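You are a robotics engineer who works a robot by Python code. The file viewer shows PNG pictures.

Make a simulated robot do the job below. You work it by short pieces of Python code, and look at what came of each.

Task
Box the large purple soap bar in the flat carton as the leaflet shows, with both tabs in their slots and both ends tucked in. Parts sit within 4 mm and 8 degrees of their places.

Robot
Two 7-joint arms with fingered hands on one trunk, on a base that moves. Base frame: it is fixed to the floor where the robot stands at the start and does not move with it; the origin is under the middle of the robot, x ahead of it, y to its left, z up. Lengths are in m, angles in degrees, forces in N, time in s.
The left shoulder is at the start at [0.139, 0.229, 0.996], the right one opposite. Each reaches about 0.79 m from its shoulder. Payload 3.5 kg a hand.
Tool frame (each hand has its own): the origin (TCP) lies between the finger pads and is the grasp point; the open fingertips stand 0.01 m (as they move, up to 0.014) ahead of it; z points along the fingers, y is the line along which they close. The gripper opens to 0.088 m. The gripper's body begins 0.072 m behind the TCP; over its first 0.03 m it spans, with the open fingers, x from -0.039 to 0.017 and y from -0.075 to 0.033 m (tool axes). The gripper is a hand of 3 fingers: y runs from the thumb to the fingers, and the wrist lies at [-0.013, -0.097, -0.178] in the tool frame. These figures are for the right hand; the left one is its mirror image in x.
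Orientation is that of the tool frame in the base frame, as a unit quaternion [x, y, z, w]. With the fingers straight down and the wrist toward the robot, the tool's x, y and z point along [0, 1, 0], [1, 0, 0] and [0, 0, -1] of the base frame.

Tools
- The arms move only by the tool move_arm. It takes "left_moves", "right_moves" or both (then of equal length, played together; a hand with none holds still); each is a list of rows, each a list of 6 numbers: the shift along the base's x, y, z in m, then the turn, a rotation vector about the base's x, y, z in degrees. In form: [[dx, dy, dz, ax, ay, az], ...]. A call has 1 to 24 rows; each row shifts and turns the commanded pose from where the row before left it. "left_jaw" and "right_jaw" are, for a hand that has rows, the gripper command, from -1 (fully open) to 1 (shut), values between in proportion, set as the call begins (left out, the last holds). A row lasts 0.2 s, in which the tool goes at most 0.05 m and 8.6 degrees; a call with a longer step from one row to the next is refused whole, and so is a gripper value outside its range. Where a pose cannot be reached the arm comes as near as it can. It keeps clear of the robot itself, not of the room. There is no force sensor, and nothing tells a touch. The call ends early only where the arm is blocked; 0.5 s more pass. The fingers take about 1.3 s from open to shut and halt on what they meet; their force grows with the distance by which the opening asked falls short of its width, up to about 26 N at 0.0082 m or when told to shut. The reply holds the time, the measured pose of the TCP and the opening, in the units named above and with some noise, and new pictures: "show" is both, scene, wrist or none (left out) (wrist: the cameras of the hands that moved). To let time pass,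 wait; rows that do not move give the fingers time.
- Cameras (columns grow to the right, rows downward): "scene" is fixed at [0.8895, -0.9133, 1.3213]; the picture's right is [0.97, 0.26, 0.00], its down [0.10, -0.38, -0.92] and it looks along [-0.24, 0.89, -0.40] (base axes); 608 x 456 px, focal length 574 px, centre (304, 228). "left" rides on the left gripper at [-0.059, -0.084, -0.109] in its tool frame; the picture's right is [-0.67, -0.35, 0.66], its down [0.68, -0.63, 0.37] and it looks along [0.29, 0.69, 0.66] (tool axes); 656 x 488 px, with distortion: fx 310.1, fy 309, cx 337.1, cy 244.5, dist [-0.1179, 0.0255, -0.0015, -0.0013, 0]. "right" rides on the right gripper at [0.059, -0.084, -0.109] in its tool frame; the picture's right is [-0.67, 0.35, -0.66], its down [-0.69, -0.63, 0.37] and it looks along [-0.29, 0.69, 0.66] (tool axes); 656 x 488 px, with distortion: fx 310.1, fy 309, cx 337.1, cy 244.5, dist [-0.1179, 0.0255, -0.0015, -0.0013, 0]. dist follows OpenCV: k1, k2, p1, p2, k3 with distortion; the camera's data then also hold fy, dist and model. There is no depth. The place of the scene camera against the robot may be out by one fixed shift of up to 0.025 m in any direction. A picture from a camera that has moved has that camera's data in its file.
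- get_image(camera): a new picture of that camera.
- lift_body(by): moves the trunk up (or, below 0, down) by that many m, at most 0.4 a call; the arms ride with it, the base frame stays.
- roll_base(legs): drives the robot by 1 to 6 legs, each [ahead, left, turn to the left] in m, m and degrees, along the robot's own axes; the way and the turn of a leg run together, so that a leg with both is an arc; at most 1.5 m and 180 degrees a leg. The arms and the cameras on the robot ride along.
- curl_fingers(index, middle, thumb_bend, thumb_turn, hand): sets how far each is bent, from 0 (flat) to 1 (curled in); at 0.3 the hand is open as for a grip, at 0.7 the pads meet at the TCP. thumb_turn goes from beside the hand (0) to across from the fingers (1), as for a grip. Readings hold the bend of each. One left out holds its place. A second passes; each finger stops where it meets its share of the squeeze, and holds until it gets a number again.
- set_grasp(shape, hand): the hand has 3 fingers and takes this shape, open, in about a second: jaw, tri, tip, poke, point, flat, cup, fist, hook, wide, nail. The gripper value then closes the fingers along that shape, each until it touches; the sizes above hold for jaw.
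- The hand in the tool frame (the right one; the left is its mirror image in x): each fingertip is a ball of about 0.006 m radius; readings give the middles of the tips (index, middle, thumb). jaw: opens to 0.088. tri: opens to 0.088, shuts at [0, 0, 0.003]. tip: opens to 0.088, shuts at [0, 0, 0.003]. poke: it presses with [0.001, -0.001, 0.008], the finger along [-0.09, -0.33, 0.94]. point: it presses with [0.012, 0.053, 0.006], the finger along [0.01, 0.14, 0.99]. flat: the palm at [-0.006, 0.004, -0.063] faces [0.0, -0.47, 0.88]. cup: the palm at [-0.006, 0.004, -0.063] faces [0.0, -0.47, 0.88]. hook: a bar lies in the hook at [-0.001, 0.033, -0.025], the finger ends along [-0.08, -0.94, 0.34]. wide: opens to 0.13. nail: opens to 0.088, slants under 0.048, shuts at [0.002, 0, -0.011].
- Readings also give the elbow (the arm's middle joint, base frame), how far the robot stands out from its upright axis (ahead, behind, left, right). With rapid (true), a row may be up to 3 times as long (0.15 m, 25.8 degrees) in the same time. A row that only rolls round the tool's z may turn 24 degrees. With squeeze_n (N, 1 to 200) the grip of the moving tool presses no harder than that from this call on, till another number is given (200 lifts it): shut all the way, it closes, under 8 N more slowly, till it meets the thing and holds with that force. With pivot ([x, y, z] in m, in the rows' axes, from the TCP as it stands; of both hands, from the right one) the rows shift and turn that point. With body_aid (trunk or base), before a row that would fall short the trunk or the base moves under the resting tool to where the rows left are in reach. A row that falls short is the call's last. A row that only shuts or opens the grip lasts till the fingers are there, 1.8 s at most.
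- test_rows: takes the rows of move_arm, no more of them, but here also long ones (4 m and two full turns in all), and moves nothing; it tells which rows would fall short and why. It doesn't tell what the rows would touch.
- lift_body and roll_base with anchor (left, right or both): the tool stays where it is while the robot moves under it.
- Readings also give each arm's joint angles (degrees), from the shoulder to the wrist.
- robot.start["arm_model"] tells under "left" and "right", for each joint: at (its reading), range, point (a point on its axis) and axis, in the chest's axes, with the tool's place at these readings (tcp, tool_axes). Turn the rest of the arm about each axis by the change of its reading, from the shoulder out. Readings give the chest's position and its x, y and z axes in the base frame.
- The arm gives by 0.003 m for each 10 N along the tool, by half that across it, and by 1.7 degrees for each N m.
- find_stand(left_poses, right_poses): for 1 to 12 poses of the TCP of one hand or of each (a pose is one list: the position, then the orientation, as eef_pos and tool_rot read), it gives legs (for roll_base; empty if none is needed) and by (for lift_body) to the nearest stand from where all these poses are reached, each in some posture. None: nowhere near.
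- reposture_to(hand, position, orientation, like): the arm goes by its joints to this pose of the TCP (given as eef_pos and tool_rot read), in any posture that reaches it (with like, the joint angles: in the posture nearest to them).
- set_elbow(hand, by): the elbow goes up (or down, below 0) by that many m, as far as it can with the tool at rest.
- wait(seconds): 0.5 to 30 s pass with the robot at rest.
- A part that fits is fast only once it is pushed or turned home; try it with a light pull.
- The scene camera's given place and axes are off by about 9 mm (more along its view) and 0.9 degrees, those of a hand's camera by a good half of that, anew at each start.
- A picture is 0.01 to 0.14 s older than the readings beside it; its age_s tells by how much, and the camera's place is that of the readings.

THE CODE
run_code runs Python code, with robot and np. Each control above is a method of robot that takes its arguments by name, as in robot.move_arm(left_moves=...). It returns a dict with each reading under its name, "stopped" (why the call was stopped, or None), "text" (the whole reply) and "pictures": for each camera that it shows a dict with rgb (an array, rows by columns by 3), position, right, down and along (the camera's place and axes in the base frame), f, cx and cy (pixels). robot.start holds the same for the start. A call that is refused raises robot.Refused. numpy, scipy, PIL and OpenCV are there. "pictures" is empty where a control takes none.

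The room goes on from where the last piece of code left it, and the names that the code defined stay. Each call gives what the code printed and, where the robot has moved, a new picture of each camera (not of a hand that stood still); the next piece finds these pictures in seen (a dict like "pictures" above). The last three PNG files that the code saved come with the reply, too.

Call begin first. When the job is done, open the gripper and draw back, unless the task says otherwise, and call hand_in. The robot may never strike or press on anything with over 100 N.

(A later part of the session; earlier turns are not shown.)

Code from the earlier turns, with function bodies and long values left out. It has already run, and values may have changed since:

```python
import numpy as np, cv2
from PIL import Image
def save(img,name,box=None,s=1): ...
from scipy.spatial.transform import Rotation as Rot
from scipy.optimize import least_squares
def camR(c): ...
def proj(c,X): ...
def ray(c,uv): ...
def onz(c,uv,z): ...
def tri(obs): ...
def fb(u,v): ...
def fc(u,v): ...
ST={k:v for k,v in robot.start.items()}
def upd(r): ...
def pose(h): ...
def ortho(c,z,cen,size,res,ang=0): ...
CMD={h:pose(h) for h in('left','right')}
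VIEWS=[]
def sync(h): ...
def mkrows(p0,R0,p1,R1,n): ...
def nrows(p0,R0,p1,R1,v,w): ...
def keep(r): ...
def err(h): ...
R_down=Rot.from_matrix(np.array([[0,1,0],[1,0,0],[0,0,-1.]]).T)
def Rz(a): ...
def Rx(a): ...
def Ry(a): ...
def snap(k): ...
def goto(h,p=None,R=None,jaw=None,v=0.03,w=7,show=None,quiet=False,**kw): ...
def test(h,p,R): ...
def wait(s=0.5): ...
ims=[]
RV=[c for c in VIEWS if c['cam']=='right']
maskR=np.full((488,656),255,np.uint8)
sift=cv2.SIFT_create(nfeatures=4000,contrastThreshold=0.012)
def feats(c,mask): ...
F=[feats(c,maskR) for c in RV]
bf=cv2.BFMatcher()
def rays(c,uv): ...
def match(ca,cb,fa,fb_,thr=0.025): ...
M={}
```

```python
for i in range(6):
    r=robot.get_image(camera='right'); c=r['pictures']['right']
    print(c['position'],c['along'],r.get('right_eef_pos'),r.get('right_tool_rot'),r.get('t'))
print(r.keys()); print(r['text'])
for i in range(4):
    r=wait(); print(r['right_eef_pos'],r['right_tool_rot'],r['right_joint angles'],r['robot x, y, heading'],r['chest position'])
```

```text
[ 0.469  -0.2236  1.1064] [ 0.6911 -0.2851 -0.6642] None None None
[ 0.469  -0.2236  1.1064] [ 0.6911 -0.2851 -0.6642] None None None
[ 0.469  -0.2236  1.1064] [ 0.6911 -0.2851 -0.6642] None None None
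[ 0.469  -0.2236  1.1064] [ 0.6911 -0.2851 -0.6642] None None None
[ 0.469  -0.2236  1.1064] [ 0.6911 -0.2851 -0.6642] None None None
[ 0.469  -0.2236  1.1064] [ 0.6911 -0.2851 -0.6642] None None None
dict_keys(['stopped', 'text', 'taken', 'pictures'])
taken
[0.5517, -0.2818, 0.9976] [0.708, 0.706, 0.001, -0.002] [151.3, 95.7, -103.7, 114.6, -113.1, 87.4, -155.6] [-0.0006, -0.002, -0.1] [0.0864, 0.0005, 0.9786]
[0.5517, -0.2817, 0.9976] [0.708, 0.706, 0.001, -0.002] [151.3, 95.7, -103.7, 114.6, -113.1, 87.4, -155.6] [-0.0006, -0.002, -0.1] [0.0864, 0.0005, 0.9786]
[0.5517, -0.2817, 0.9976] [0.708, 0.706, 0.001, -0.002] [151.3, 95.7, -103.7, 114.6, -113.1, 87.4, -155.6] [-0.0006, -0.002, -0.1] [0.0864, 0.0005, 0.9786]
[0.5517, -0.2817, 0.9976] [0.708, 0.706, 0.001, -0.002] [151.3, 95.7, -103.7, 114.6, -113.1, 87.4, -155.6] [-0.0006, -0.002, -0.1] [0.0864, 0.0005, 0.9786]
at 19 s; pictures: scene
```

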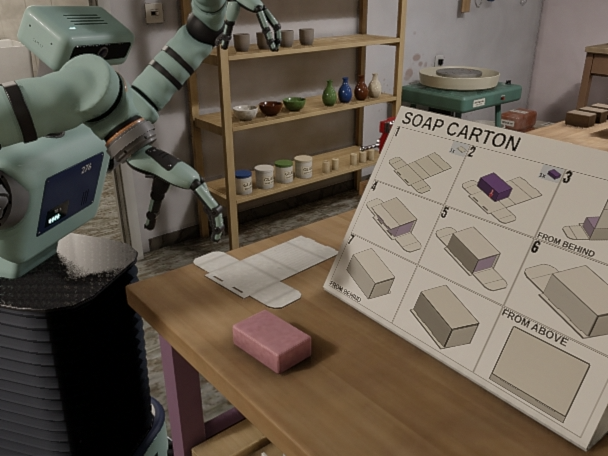

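```python
def base_pose(c,mode):
    if mode=='cam': return np.array(c['position']),camR(c).T
    sx=1 if c['cam']=='right' else -1
    tR=c['tR'].as_matrix()
    return c['tp']+tR@NOM[c['cam']][0], tR@NOM[c['cam']][1]
def nomfrom(vs):
    p=np.mean([c['tR'].inv().apply(c['position']-c['tp']) for c in vs],0)
    R=Rot.from_matrix(np.array([c['tR'].as_matrix().T@camR(c).T for c in vs])).mean().as_matrix()
    return p,R
NOM={'right':nomfrom(RV)}
MR={k:(rays(RV[k[0]],v[0]),rays(RV[k[1]],v[1])) for k,v in M.items()}
rng=np.random.default_rng(0)
def poses(x,mode,free):
    out=[]
    dR=Rot.from_rotvec(x[3:6]).as_matrix()
    for i,c in enumerate(RV):
        p,R=base_pose(c,mode); p=p+R@x[:3]; R=R@dR
        if free:
            y=x[6+6*i:12+6*i]; p=p+y[:3]; R=Rot.from_rotvec(y[3:]).as_matrix()@R
        out.append((p,R))
    return out
def res(x,mode,free):
    Ps=poses(x,mode,free); o=[]
    for (i,j),(a,b) in MR.items():
        da,db=a@Ps[i][1].T,b@Ps[j][1].T
        t=Ps[j][0]-Ps[i][0]; t=t/np.linalg.norm(t)
        na,nb=np.cross(t,da),np.cross(t,db)
        e=(na*db).sum(1)/np.sqrt((na**2).sum(1)+(nb**2).sum(1))*310
        o.append(e)
    o=np.concatenate(o)
    o=np.sign(o)*np.sqrt(np.log1p((o/0.4)**2))
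    if free:
        y=x[6:].reshape(-1,6); o=np.r_[o,(y[:,:3]/0.001).ravel()*1.5,(y[:,3:]/0.002).ravel()*1.5]
    return o
for mode in('cam','tool'):
    s=least_squares(res,np.zeros(6),args=(mode,False),x_scale=0.01)
    print(mode,s.cost,s.x[:3]*1000,np.degrees(s.x[3:]))
    s2=least_squares(res,np.r_[s.x,np.zeros(6*len(RV))],args=(mode,True),x_scale=0.01)
    print(mode,s2.cost,s2.x[:3]*1000,np.degrees(s2.x[3:6]))
    y=s2.x[6:].reshape(-1,6); print(np.c_[y[:,:3]*1000,np.degrees(y[:,3:])].round(2))
    globals()['sol_'+mode]=s2.x
```

```text
cam 2038.231261779436 [ 91.1019 -56.8576 -91.8721] [-0.2449 -0.1656  0.496 ]
cam 966.7431521641644 [ 2.4306 -6.2598 -1.952 ] [ 0.2463 -0.2173  0.0378]
[[-1.11  0.05  0.    0.03  0.02 -0.05]
 [ 0.04 -0.15 -0.28 -0.06  0.02 -0.02]
 [ 0.21  0.06 -0.02  0.05  0.03  0.01]
 [ 0.89 -0.07  0.08  0.04 -0.   -0.02]
 [-0.47 -0.39  0.   -0.02  0.01  0.04]
 [ 0.23  0.67  1.04  0.04  0.02  0.03]
 [ 0.17 -0.47 -0.86 -0.05 -0.02 -0.05]
 [ 0.03 -0.07 -0.34  0.03  0.05  0.02]
 [ 0.02  0.39  0.37 -0.04 -0.07  0.04]]
tool 2173.434276189832 [ 25.6088 -17.6209 -27.2053] [0.1224 0.035  0.274 ]
tool 972.7242115135908 [-24.0178   9.8691  24.0278] [ 0.3322 -0.1976 -0.0853]
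[[-0.91  0.01  0.03 -0.02 -0.1  -0.01]
 [-0.49  0.19  0.19 -0.02 -0.04 -0.01]
 [ 0.66  0.13  0.99 -0.01 -0.01 -0.01]
 [ 0.16 -0.1   0.11 -0.01 -0.08  0.01]
 [ 0.36  0.4  -0.36  0.01  0.06  0.04]
 [-0.62 -0.42 -0.77  0.11  0.08  0.07]
 [-0.54 -0.88  0.2  -0.05  0.04 -0.05]
 [ 0.61  0.25 -0.62  0.03  0.01  0.03]
 [ 0.77  0.43  0.24  0.    0.05 -0.07]]
at 19 s; pictures: none, as the robot has not moved
```

```python
ims=[]
for p,R in [([0.56,-0.20,0.99],Ry(25)*R_down),([0.53,-0.20,0.98],Ry(-25)*R_down),([0.55,-0.18,0.97],Rx(25)*R_down),([0.55,-0.12,0.98],Rx(-25)*Rz(-10)*R_down)]:
    t=test('right',p,R); print(t.split('\n')[0])
    if t.startswith('every'):
        goto('right',p,R); wait(); ims.append(snap('right')['rgb']); print(ST['right_joint angles'],ST['right_elbow'])
save(np.hstack(ims[:2]),'a.png',s=1.3)
save(np.hstack(ims[2:]),'b.png',s=1.3)
```

```text
every row is in reach
right at [ 0.5598 -0.1991  0.99  ] err [-0.2  0.9  0. ] [-0.2  0.3  0. ] w 0.0878
[147.7, 71.6, -104.1, 92.0, -97.9, 103.5, -166.2] [0.3268, -0.3987, 1.1582]
every row is in reach
right at [ 0.53   -0.1983  0.9808] err [0.  1.7 0.8] [0.2 0.3 0.2] w 0.0878
[148.7, 93.0, -102.0, 141.5, -147.3, 84.7, -116.2] [0.2546, -0.4739, 1.1274]
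every row is in reach
right at [ 0.5501 -0.1817  0.9708] err [ 0.1 -1.7  0.8] [-0.5 -0.1 -0.2] w 0.0878
[143.7, 93.9, -101.5, 121.8, -101.5, 60.6, -126.3] [0.259, -0.4816, 1.112]
every row is in reach
right at [ 0.5502 -0.1193  0.9801] err [0.2 0.7 0.1] [0.2 0.  0. ] w 0.0878
[157.9, 51.6, -109.9, 108.7, -126.3, 109.7, -134.7] [0.338, -0.2982, 1.21]
at 29 s; pictures: scene, right, a.png, b.png
```

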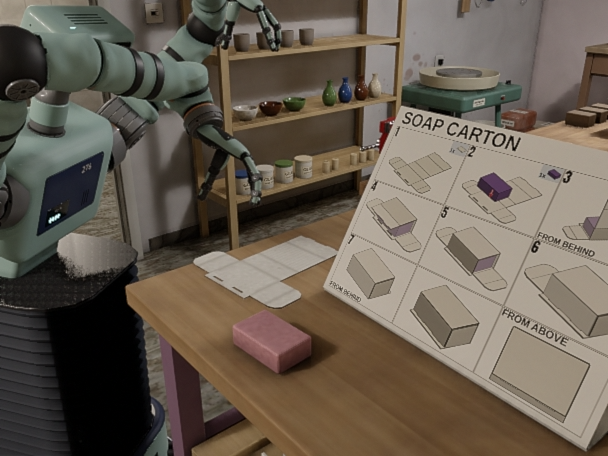

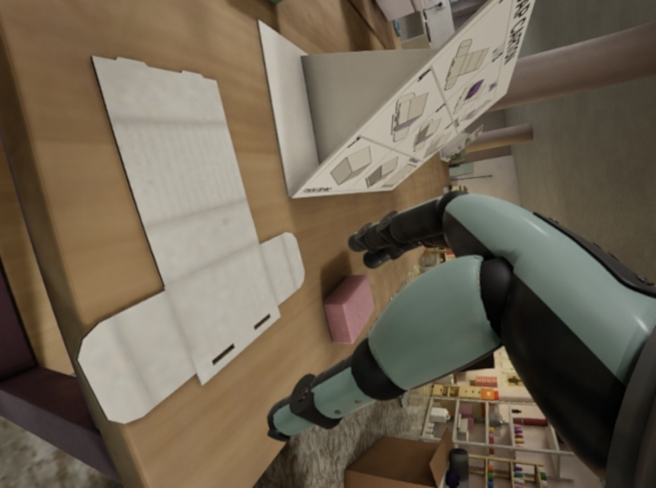

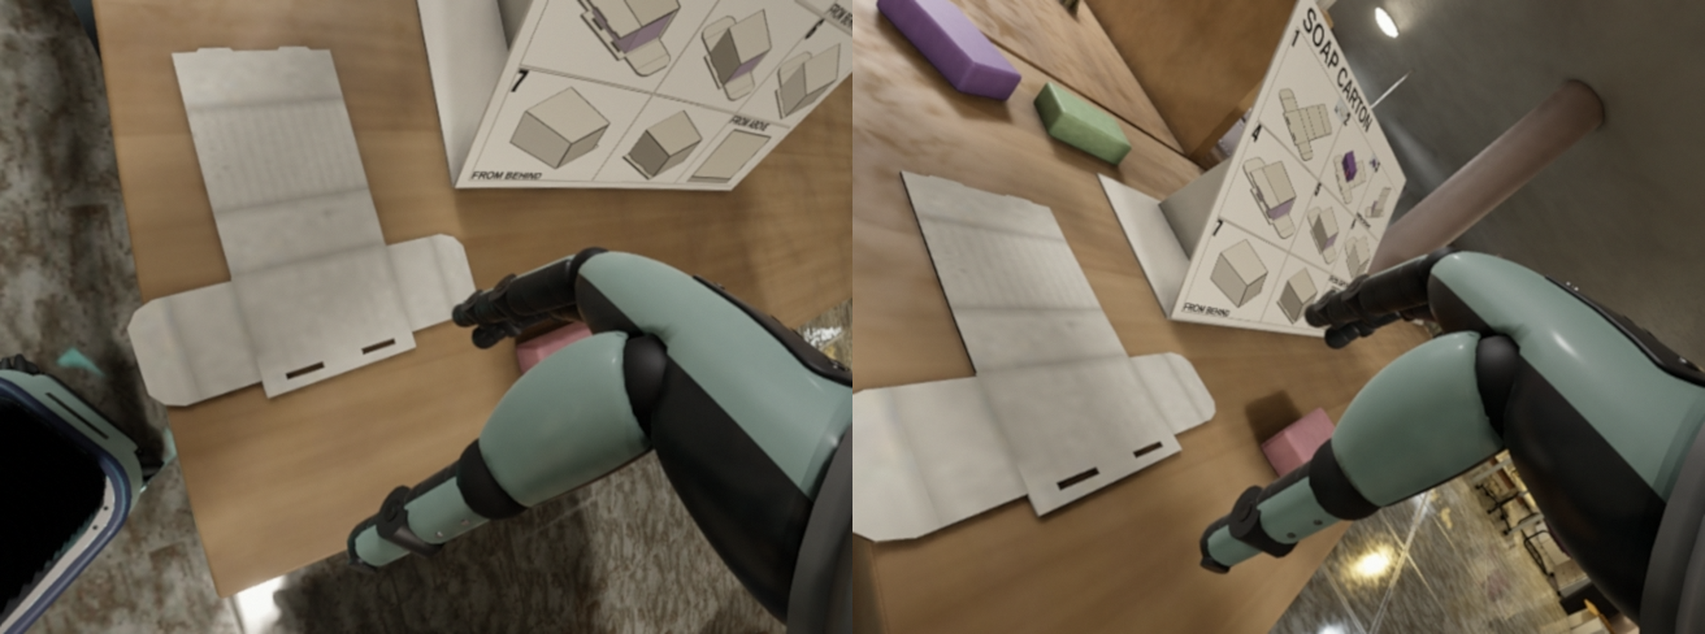

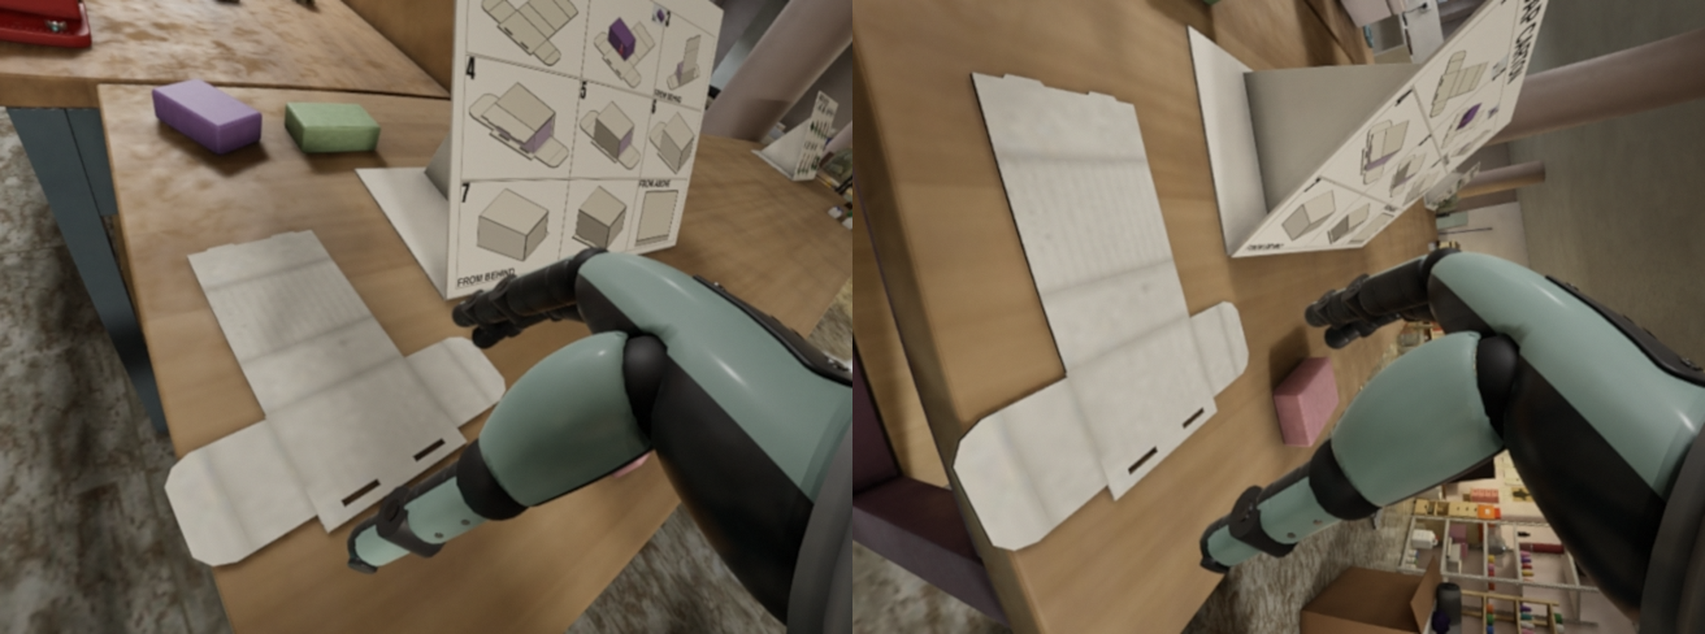

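```python
RV=[c for c in VIEWS if c['cam']=='right']
F=F+[feats(c,maskR) for c in RV[len(F):]]
for i in range(len(RV)):
    for j in range(i+1,len(RV)):
        if (i,j) in M or np.linalg.norm(RV[i]['position']-RV[j]['position'])<0.02: continue
        a,b=match(RV[i],RV[j],F[i],F[j])
        if len(a)>=8: M[i,j]=(a,b)
NOM={'right':nomfrom(RV)}
def sub(v,n=150):
    if len(v[0])<=n: return v
    k=rng.choice(len(v[0]),n,replace=False); return v[0][k],v[1][k]
MR={}
for k,v in M.items():
    v=sub(v); MR[k]=(rays(RV[k[0]],v[0]),rays(RV[k[1]],v[1]))
_bp=base_pose
def base_pose(c,mode='avg'):
    if mode!='avg': return _bp(c,mode)
    p1,R1=_bp(c,'cam');p2,R2=_bp(c,'tool')
    return (p1+p2)/2, Rot.from_matrix(np.array([R1,R2])).mean().as_matrix()
for mode in('cam','tool','avg'):
    s2=least_squares(res,np.r_[np.zeros(3),np.radians([.25,-.2,0]),np.zeros(6*len(RV))],args=(mode,True),x_scale=0.01,max_nfev=40)
    y=s2.x[6:].reshape(-1,6)
    print(mode,s2.cost,s2.x[:3]*1000,np.degrees(s2.x[3:6]),'rms',(y[:,:3]*1000).std(),np.degrees(y[:,3:]).std())
    globals()['sol_'+mode]=s2.x
```

```text
cam 1391.503506805797 [-1.7864 -4.2484  3.1601] [ 0.1761 -0.1727  0.0961] rms 0.4510136398397389 0.04343796904668345
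tool 1395.799868802726 [-1.5619 -3.2544  2.2389] [ 0.2229 -0.1207  0.016 ] rms 0.4865942178940056 0.048776881573584605
avg 1385.622842362363 [-1.6933 -3.7363  2.5975] [ 0.2022 -0.1438  0.0543] rms 0.317480830309893 0.03780843216628308
at 29 s; pictures: none, as the robot has not moved
```

```python
CAL={'right':sol_avg[:6].copy()}
def fix(c,extra=None):
    d=dict(c)
    if c['cam']=='scene':
        if 'scene' in CAL:
            p,R=CAL['scene']; d['position']=p; d['right'],d['down'],d['along']=R.T
        return d
    p,R=base_pose(c,'avg'); x=CAL.get(c['cam'],np.zeros(6))
    p=p+R@x[:3]; R=R@Rot.from_rotvec(x[3:6]).as_matrix()
    if extra is not None: p=p+extra[:3]; R=Rot.from_rotvec(extra[3:]).as_matrix()@R
    d['position']=p; d['right'],d['down'],d['along']=R.T
    return d
RF=[fix(c,sol_avg[6+6*i:12+6*i]) for i,c in enumerate(RV)]
# height of carton by photo-consistency
def nz(g):
    g=cv2.cvtColor(g,cv2.COLOR_RGB2GRAY).astype(np.float32); g=cv2.GaussianBlur(g,(0,0),1)-cv2.GaussianBlur(g,(0,0),6); return g
for z in np.arange(0.852,0.872,0.001):
    o=[nz(ortho(RF[i],z,(0.615,-0.10),(0.14,0.27),0.0005,-31)) for i in (2,7,9,10,12)]
    print(round(z,3),np.round(np.mean(np.corrcoef([a.ravel() for a in o])),4),end=' | ')
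c=RF[-1]
im=cv2.resize(c['rgb'],None,fx=3,fy=3,interpolation=cv2.INTER_CUBIC)
for t in ST['right_fingertips']:
    X=c['tp']+c['tR'].apply(t); uv=proj(c,X)[0]; d=np.linalg.norm(X-c['position'])
    cv2.circle(im,tuple(((uv+.5)*3-.5).round().astype(int)),int(3*310*0.006/d),(255,0,0),1)
save(im[600:1400,700:1400],'a.png',s=1.3)
```

```text
0.852 0.188 | 0.853 0.1852 | 0.854 0.1841 | 0.855 0.1914 | 0.856 0.214 | 0.857 0.2572 | 0.858 0.3286 | 0.859 0.4387 | 0.86 0.5906 | 0.861 0.7582 | 0.862 0.8816 | 0.863 0.8998 | 0.864 0.8086 | 0.865 0.6614 | 0.866 0.5165 | 0.867 0.4031 | 0.868 0.3239 | 0.869 0.2713 | 0.87 0.2379 | 0.871 0.2175 | 0.872 0.2051 |
at 29 s; pictures: a.png
```

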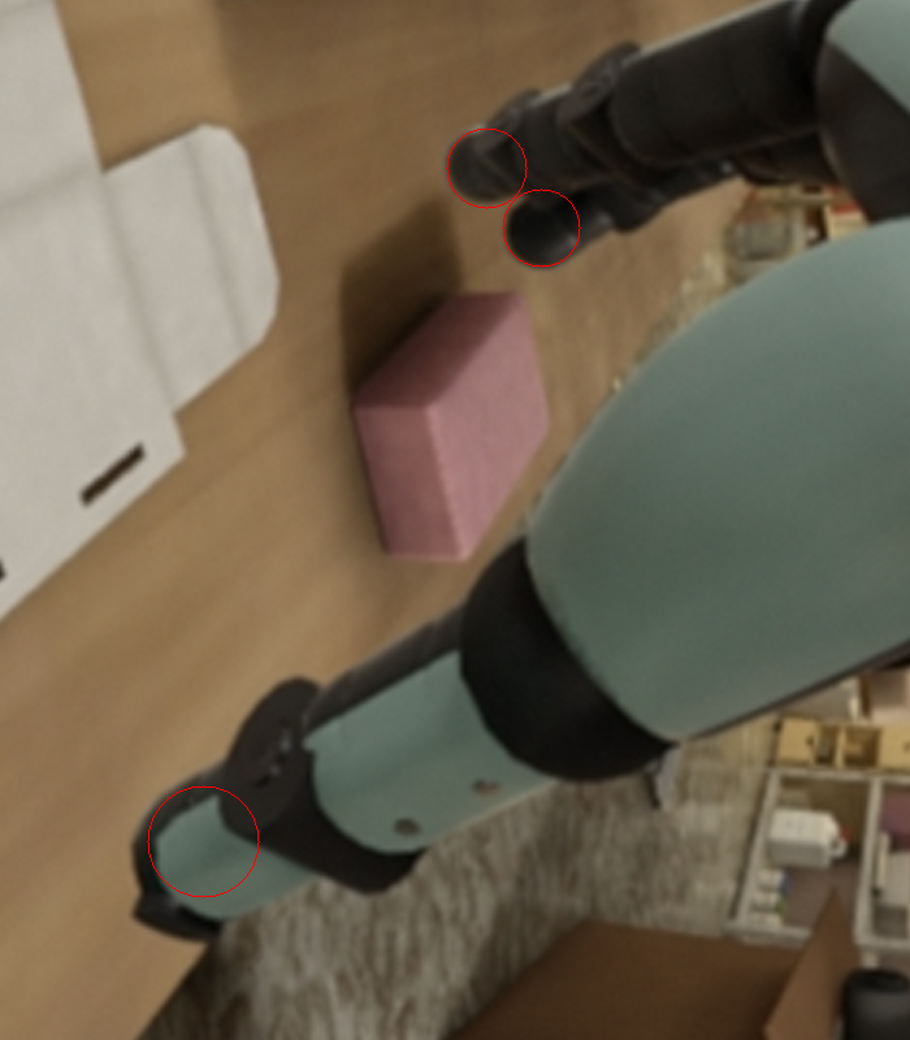

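```python
from PIL import ImageDraw
ZC=0.8626
def grid(img,res,step=0.01,lab=2,org=None):
    im=Image.fromarray(img).convert('RGB'); d=ImageDraw.Draw(im,'RGBA'); W,H=im.size
    ox,oy=(W/2,H/2) if org is None else org
    s=step/res
    for k in range(-60,61):
        x=ox+k*s; y=oy-k*s; col=(0,120,255,110 if k%5==0 else 45)
        if 0<=x<W:
            d.line([(x,0),(x,H)],fill=col)
            if k%lab==0: d.text((x+1,1),str(int(round(k*step*1000))),fill=(255,255,0,255))
        if 0<=y<H:
            d.line([(0,y),(W,y)],fill=col)
            if k%lab==0: d.text((1,y+1),str(int(round(k*step*1000))),fill=(255,255,0,255))
    return np.array(im)
o=[ortho(RF[i],ZC,(0.615,-0.10),(0.30,0.30),0.00025,-31) for i in (2,9,12)]
m=np.mean(o,0).astype(np.uint8)
save(grid(m,0.00025),'a.png')
save(grid(ortho(RF[7],ZC,(0.615,-0.10),(0.30,0.30),0.00025,-31),0.00025),'b.png')
```

```text
at 29 s; pictures: a.png, b.png
```

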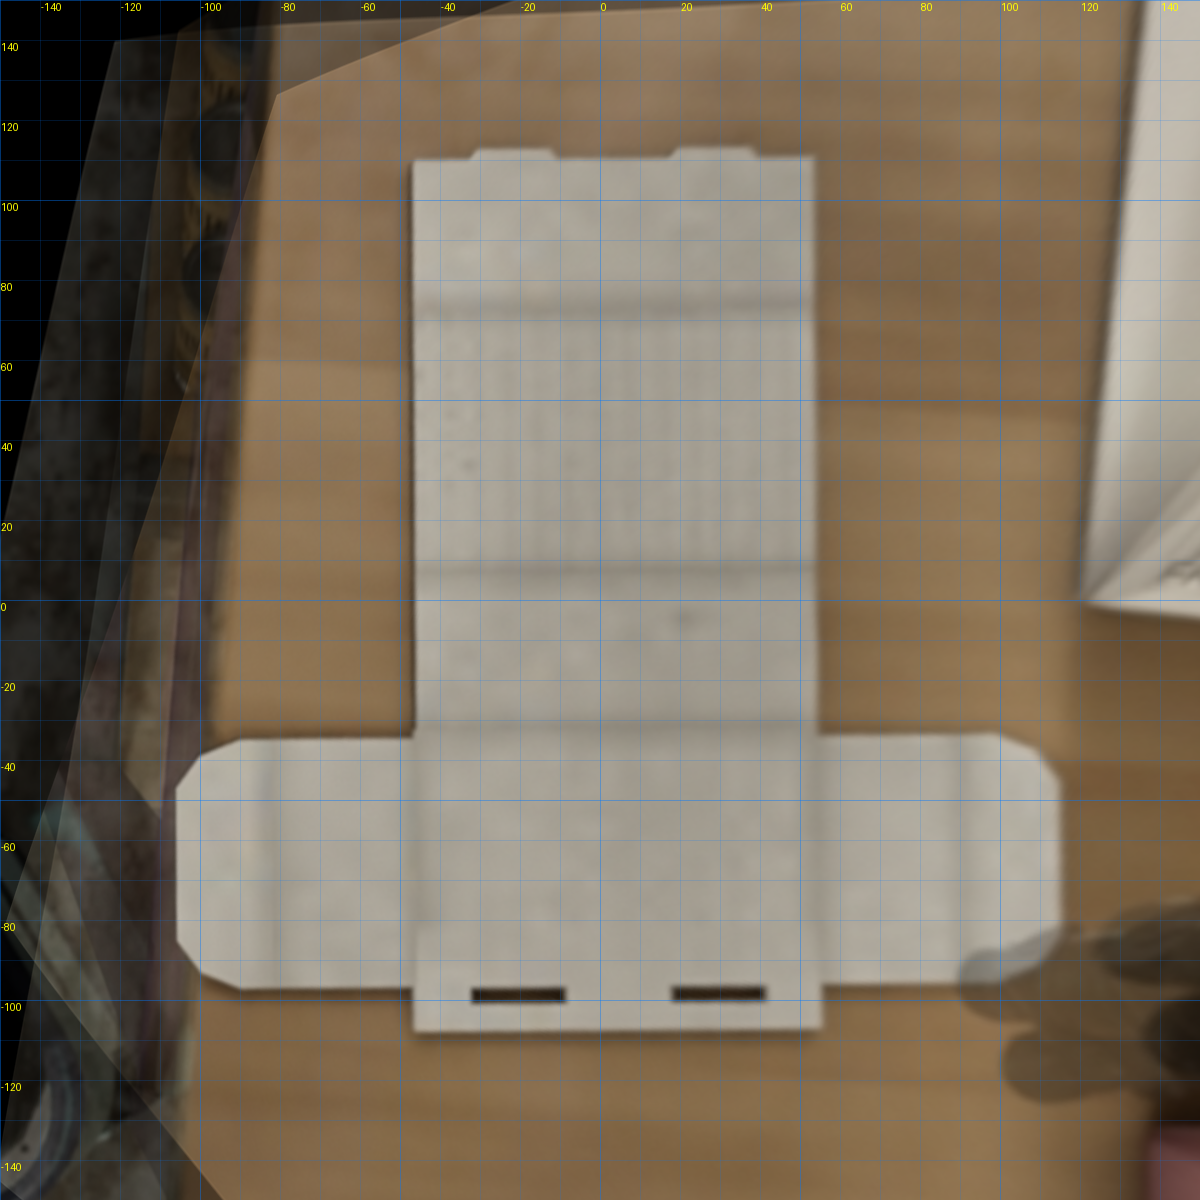

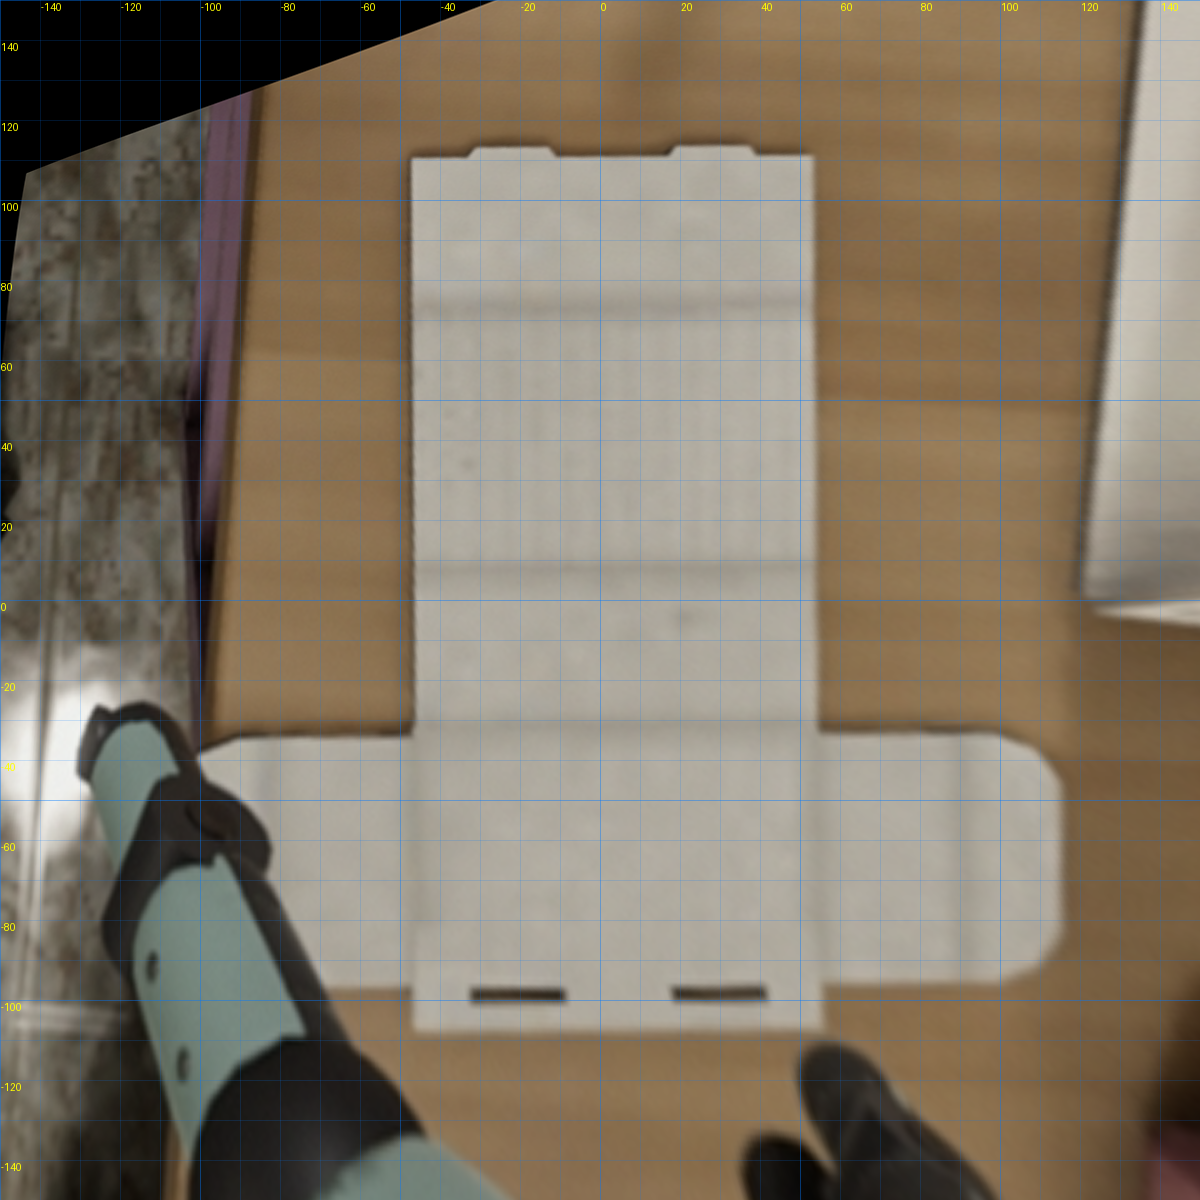

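```python
goto('right',[0.45,-0.28,1.08],R_down)
ims=[]
for p,R in [([0.58,0.05,1.05],R_down),([0.66,0.08,1.0],Rz(-20)*R_down),([0.68,0.15,1.0],Rz(-50)*R_down),([0.66,0.12,0.99],Ry(22)*Rz(-30)*R_down),([0.62,0.10,1.0],Ry(-20)*Rz(-40)*R_down),([0.62,0.06,1.0],Rx(-20)*Rz(-40)*R_down),([0.62,0.08,0.99],Rx(20)*Rz(-50)*R_down),([0.58,0.02,1.0],Rz(-75)*R_down)]:
    t=test('left',p,R); print(t.split('\n')[0])
    if t.startswith('every'):
        goto('left',p,R); wait(); ims.append(snap('left')['rgb']); print(ST['left_joint angles'],ST['left_elbow'])
while len(ims)<8: ims.append(ims[0]*0)
save(np.vstack([np.hstack(ims[:2]),np.hstack(ims[2:4])]),'a.png')
save(np.vstack([np.hstack(ims[4:6]),np.hstack(ims[6:8])]),'b.png')
```

```text
right at [ 0.4485 -0.28    1.0808] err [-1.5  0.   0.8] [0.2 0.  0.1] w 0.0878
every row is in reach
left at [0.579  0.0523 1.0502] err [-1.   2.3  0.2] [ 0.   0.  -0.1] w 0.0876
[138.3, 54.3, -74.0, 93.9, 123.2, -112.6, 107.1] [0.3833, 0.3246, 1.15]
every row is in reach
left at [0.6616 0.0783 1.0005] err [ 1.6 -1.7  0.5] [ 0.1 -0.1  0. ] w 0.0876
[120.2, 53.5, -62.3, 82.7, 109.9, -97.2, 67.4] [0.414, 0.3411, 1.0759]
every row is in reach
left at [0.6787 0.1514 0.9993] err [-1.3  1.4 -0.7] [ 0.   0.3 -0. ] w 0.0876
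[111.1, 56.9, -49.1, 69.4, 126.2, -99.3, 20.8] [0.4096, 0.367, 1.0433]
every row is in reach
left at [0.6605 0.119  0.9907] err [ 0.5 -1.   0.7] [0.1 0.  0. ] w 0.0876
[121.4, 48.0, -62.5, 55.4, 138.5, -114.9, 50.0] [0.4244, 0.3124, 1.0773]
every row is in reach
left at [0.6207 0.1001 1.0011] err [0.7 0.1 1.1] [-0.  -0.2  0.1] w 0.0876
[107.2, 66.8, -50.3, 108.8, 95.2, -82.3, 50.2] [0.3775, 0.415, 1.0393]
every row is in reach
left at [0.6185 0.0585 1.0001] err [-1.5 -1.5  0.1] [ 0.  -0.2 -0.1] w 0.0876
[103.9, 61.3, -46.2, 95.5, 113.6, -75.3, 46.7] [0.3986, 0.3969, 1.0183]
every row is in reach
left at [0.6189 0.0803 0.9896] err [-1.1  0.3 -0.4] [0.1 0.  0.3] w 0.0876
[122.8, 50.4, -63.4, 81.6, 124.8, -110.3, 42.0] [0.4149, 0.3243, 1.0817]
every row is in reach
left at [0.5783 0.0213 0.9988] err [-1.7  1.3 -1.2] [ 0.  -0.1  0.1] w 0.0876
[112.7, 48.8, -48.0, 84.6, 133.0, -98.8, 20.8] [0.4279, 0.3306, 1.0411]
at 49 s; pictures: scene, right, left, a.png, b.png
```

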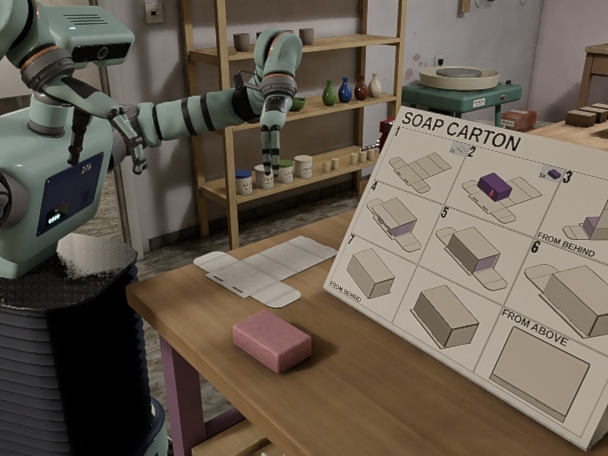

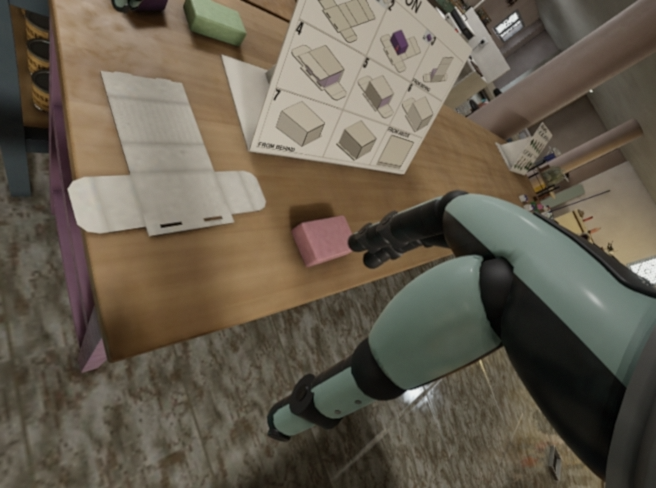

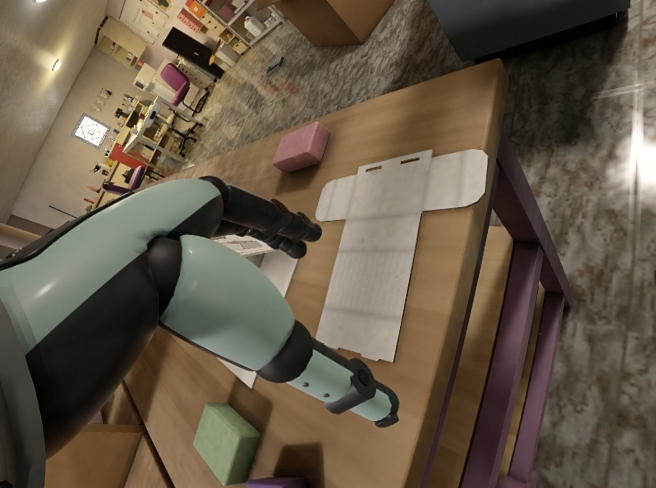

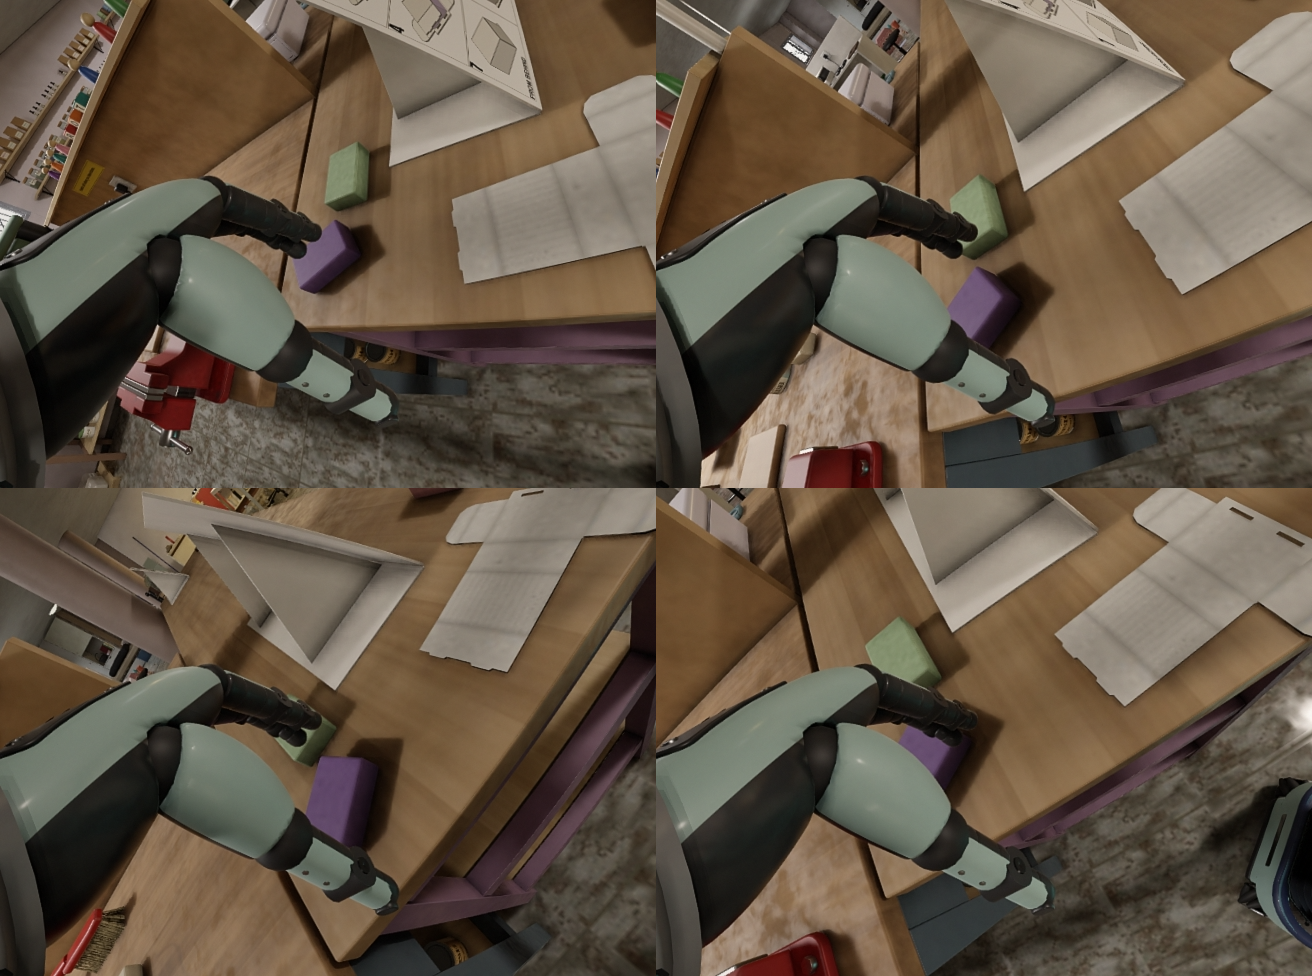

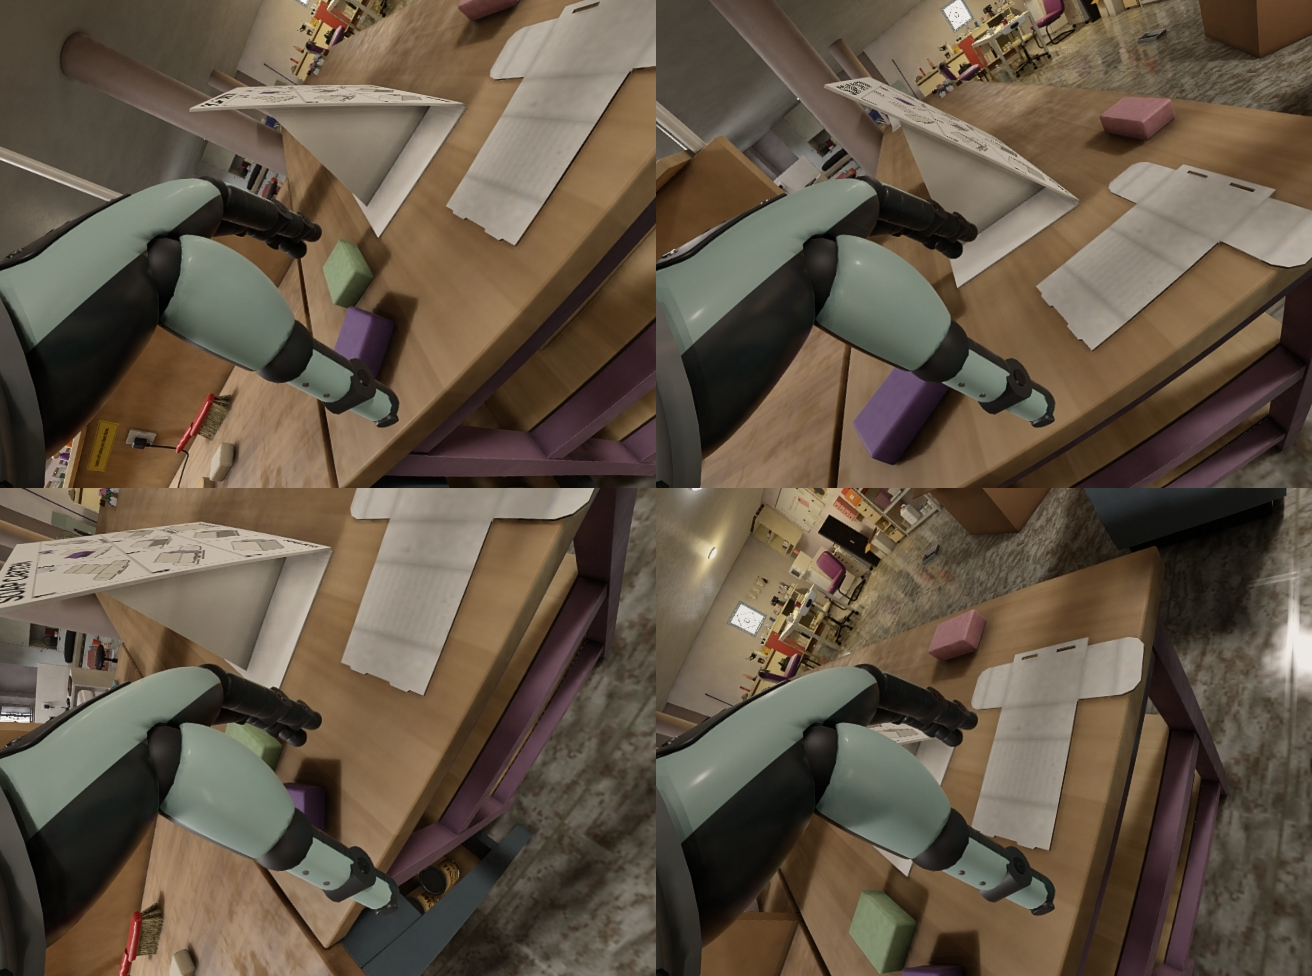

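```python
RV_R,RF_R,F_R=RV,RF,F
LV=[c for c in VIEWS if c['cam']=='left']
NOM['left']=nomfrom(LV)
maskL=np.full((488,656),255,np.uint8)
cv2.fillPoly(maskL,[np.array([(330,225),(300,205),(220,170),(150,185),(0,255),(0,488),(60,488),(160,345),(260,390),(385,435),(408,415),(380,365),(312,325),(290,285),(315,262)])],0)
F_L=[feats(c,maskL) for c in LV]
RV=LV; MR={}
for i in range(len(LV)):
    for j in range(i+1,len(LV)):
        a,b=match(LV[i],LV[j],F_L[i],F_L[j])
        if len(a)>=8:
            v=sub((a,b)); MR[i,j]=(rays(LV[i],v[0]),rays(LV[j],v[1]))
print({k:len(v[0]) for k,v in MR.items()})
s2=least_squares(res,np.zeros(6+6*len(RV)),args=('avg',True),x_scale=0.01,max_nfev=60)
y=s2.x[6:].reshape(-1,6)
print(s2.cost,s2.x[:3]*1000,np.degrees(s2.x[3:6]),'rms',(y[:,:3]*1000).std(),np.degrees(y[:,3:]).std())
CAL['left']=s2.x[:6].copy()
LF=[fix(c,y[i]) for i,c in enumerate(LV)]
for z in np.arange(0.858,0.868,0.001):
    o=[nz(ortho(LF[i],z,(0.615,-0.10),(0.14,0.25),0.0005,-31)) for i in (4,6,8)]
    print(round(z,3),np.round(np.mean(np.corrcoef([a.ravel() for a in o])),4),end=' | ')
o=[ortho(LF[i],ZC,(0.615,-0.10),(0.30,0.30),0.00025,-31) for i in (6,8)]
save(grid(np.mean(o,0).astype(np.uint8),0.00025),'a.png')
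c=LF[-1]
im=cv2.resize(c['rgb'],None,fx=3,fy=3,interpolation=cv2.INTER_CUBIC)
for t in ST['left_fingertips']:
    X=c['tp']+c['tR'].apply(t); uv=proj(c,X)[0]; d=np.linalg.norm(X-c['position'])
    cv2.circle(im,tuple(((uv+.5)*3-.5).round().astype(int)),int(3*310*0.006/d),(255,0,0),1)
save(im[550:1350,650:1350],'b.png',s=1.3)
```

```text
{(0, 1): 150, (0, 2): 76, (0, 3): 37, (0, 4): 131, (0, 5): 22, (0, 6): 14, (0, 7): 108, (0, 8): 18, (1, 2): 145, (1, 3): 68, (1, 4): 150, (1, 5): 24, (1, 6): 9, (1, 7): 150, (1, 8): 29, (2, 3): 150, (2, 4): 150, (2, 5): 46, (2, 6): 58, (2, 7): 150, (2, 8): 39, (3, 4): 150, (3, 5): 71, (3, 6): 73, (3, 7): 150, (3, 8): 86, (4, 5): 26, (4, 6): 39, (4, 7): 150, (4, 8): 133, (5, 6): 146, (5, 7): 84, (5, 8): 62, (6, 7): 65, (6, 8): 150, (7, 8): 108}
589.7774441612167 [5.3347 0.4123 3.1555] [-0.3086  0.0694 -0.0536] rms 0.34037008111038797 0.041463257701768126
0.858 0.7732 | 0.859 0.8184 | 0.86 0.8523 | 0.861 0.8682 | 0.862 0.863 | 0.863 0.8373 | 0.864 0.7955 | 0.865 0.7448 | 0.866 0.6915 | 0.867 0.6406 | 0.868 0.5947 |
at 49 s; pictures: a.png, b.png
```

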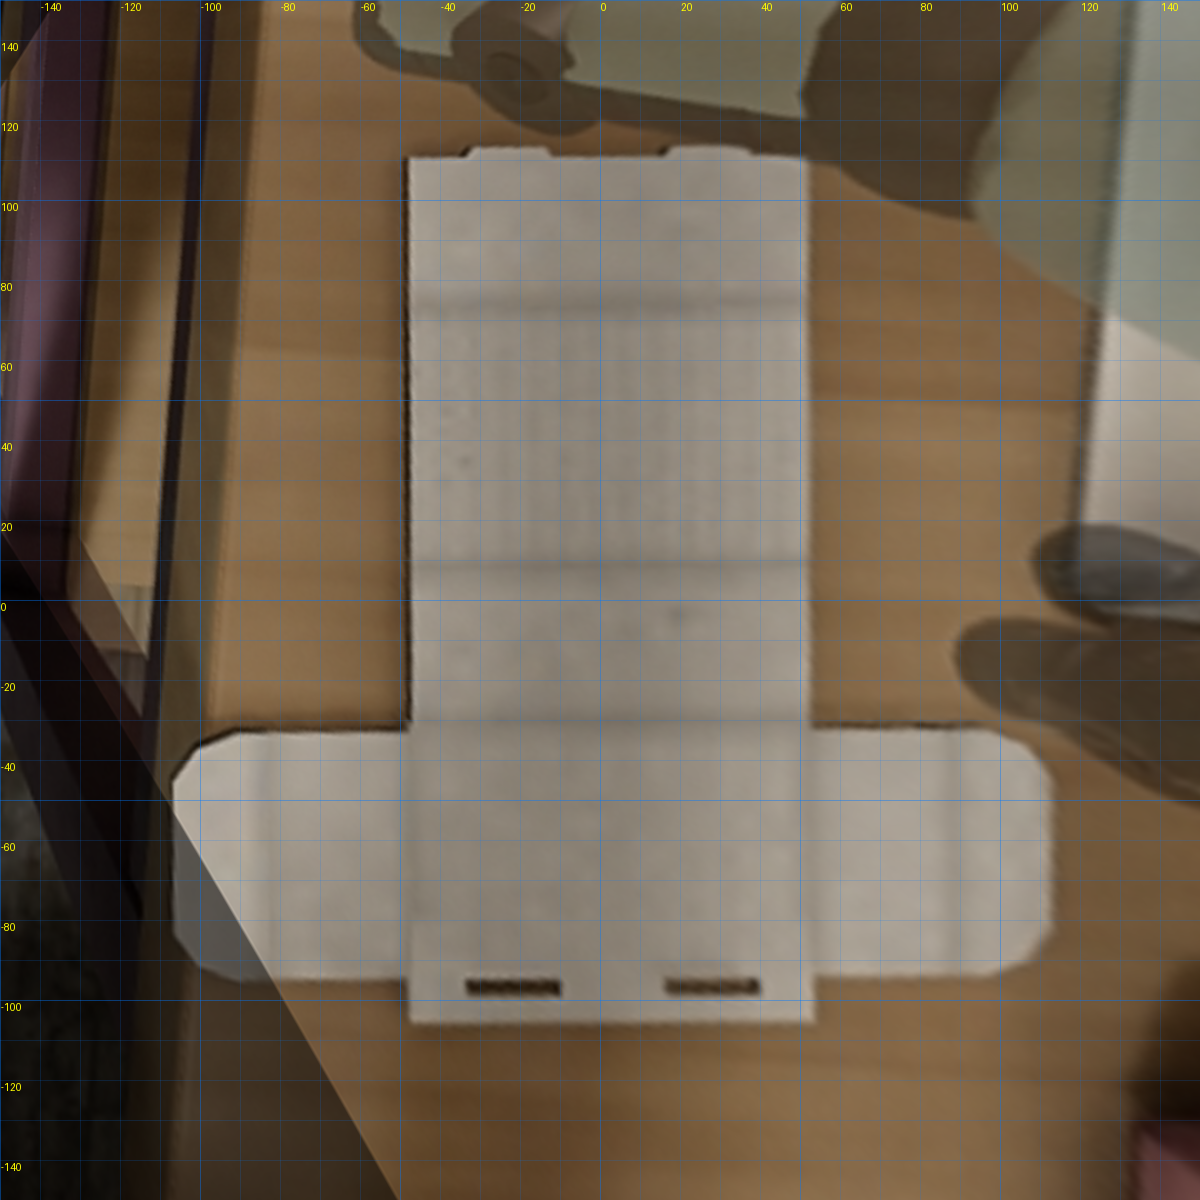

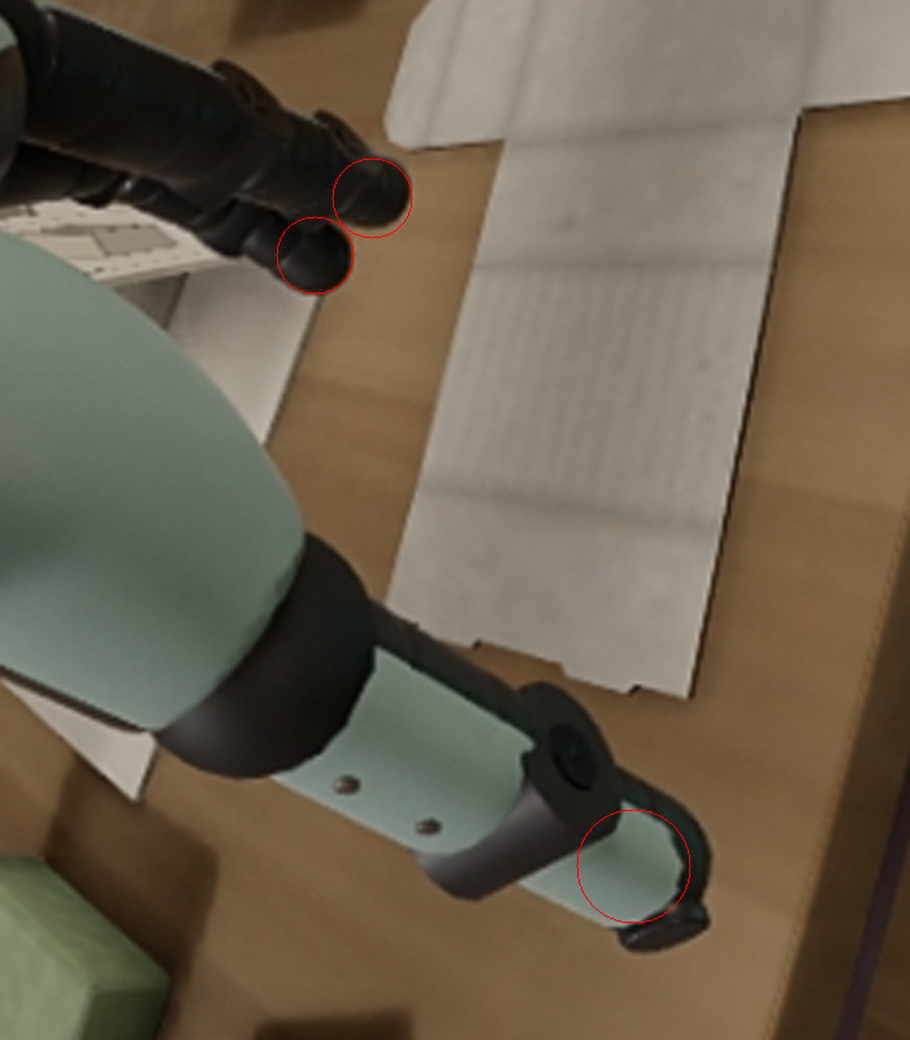

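```python
ALL=RV_R+LV; FA=F_R+F_L; nR=len(RV_R)
MA={}
for k,v in M.items():
    v=sub(v,80); MA[k]=(rays(ALL[k[0]],v[0]),rays(ALL[k[1]],v[1]))
for k,v in MR.items():
    v=sub(v,80); MA[k[0]+nR,k[1]+nR]=v
AF=RF_R+LF; cnt=0
for i in range(nR):
    for j in range(nR,len(ALL)):
        a,b=match(AF[i],AF[j],FA[i],FA[j],thr=0.012)
        if len(a)>=8: v=sub((a,b),80); MA[i,j]=(rays(ALL[i],v[0]),rays(ALL[j],v[1])); cnt+=len(v[0])
print(cnt)
BP=[base_pose(c,'avg') for c in ALL]
I=np.concatenate([[k[0]]*len(v[0]) for k,v in MA.items()]);J=np.concatenate([[k[1]]*len(v[0]) for k,v in MA.items()])
A_=np.concatenate([v[0] for v in MA.values()]);B_=np.concatenate([v[1] for v in MA.values()])
def res2(x):
    y=x[12:].reshape(-1,6); Pp=[];RR=[]
    for i,(p,R) in enumerate(BP):
        h=x[:6] if i<nR else x[6:12]
        Pp.append(p+R@h[:3]+y[i,:3]); RR.append(Rot.from_rotvec(y[i,3:]).as_matrix()@R@Rot.from_rotvec(h[3:]).as_matrix())
    Pp=np.array(Pp);RR=np.array(RR)
    da=np.einsum('nij,nj->ni',RR[I],A_);db=np.einsum('nij,nj->ni',RR[J],B_)
    t=Pp[J]-Pp[I]; t/=np.linalg.norm(t,axis=1)[:,None]
    na,nb=np.cross(t,da),np.cross(t,db)
    o=(na*db).sum(1)/np.sqrt((na**2).sum(1)+(nb**2).sum(1))*310
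    o=np.sign(o)*np.sqrt(np.log1p((o/0.4)**2))
    return np.r_[o,(y[:,:3]/0.0005).ravel()*1.5,(y[:,3:]/0.001).ravel()*1.5]
s3=least_squares(res2,np.r_[CAL['right'],CAL['left'],sol_avg[6:],s2.x[6:]],x_scale=0.01,max_nfev=25)
print(s3.x[:3]*1000,np.degrees(s3.x[3:6]),s3.x[6:9]*1000,np.degrees(s3.x[9:12]))
CAL['right'],CAL['left']=s3.x[:6].copy(),s3.x[6:12].copy()
y=s3.x[12:].reshape(-1,6)
AF=[fix(c,y[i]) for i,c in enumerate(ALL)]
for sel in [(2,7,9,10,12),(nR+4,nR+6,nR+8),(7,12,nR+6,nR+8)]:
    zz=np.arange(0.859,0.865,0.00025); sc=[]
    for z in zz:
        o=[nz(ortho(AF[i],z,(0.615,-0.10),(0.14,0.25),0.0005,-31)) for i in sel]
        sc.append(np.mean(np.corrcoef([a.ravel() for a in o])))
    print(zz[np.argmax(sc)],max(sc))
def crop_at(c,X,half=50,s=4):
    uv=proj(c,X)[0]; x0,y0=int(uv[0])-half,int(uv[1])-half
    im=Image.fromarray(c['rgb']).crop((x0,y0,x0+2*half,y0+2*half)).resize((2*half*s,2*half*s),Image.BICUBIC)
    return np.array(im),(x0,y0)
Xs=np.array([0.80,0.135,0.875])
cs=[crop_at(AF[i],Xs,55,4) for i in (3,4,5,10,11,nR)]
print([c[1] for c in cs])
save(np.vstack([np.hstack([c[0] for c in cs[:3]]),np.hstack([c[0] for c in cs[3:]])]),'a.png')
```

```text
5066
[-1.9477 -3.9616  3.1151] [ 0.1724 -0.1588  0.0911] [4.922  0.013  2.4112] [-0.291   0.0495 -0.0954]
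0.8622499999999996 0.9179205865130844
0.8619999999999997 0.8743979556018365
0.8627499999999996 0.9302988306030306
[(295, 37), (299, 78), (166, -26), (35, -16), (114, 30), (341, 149)]
at 49 s; pictures: a.png
```

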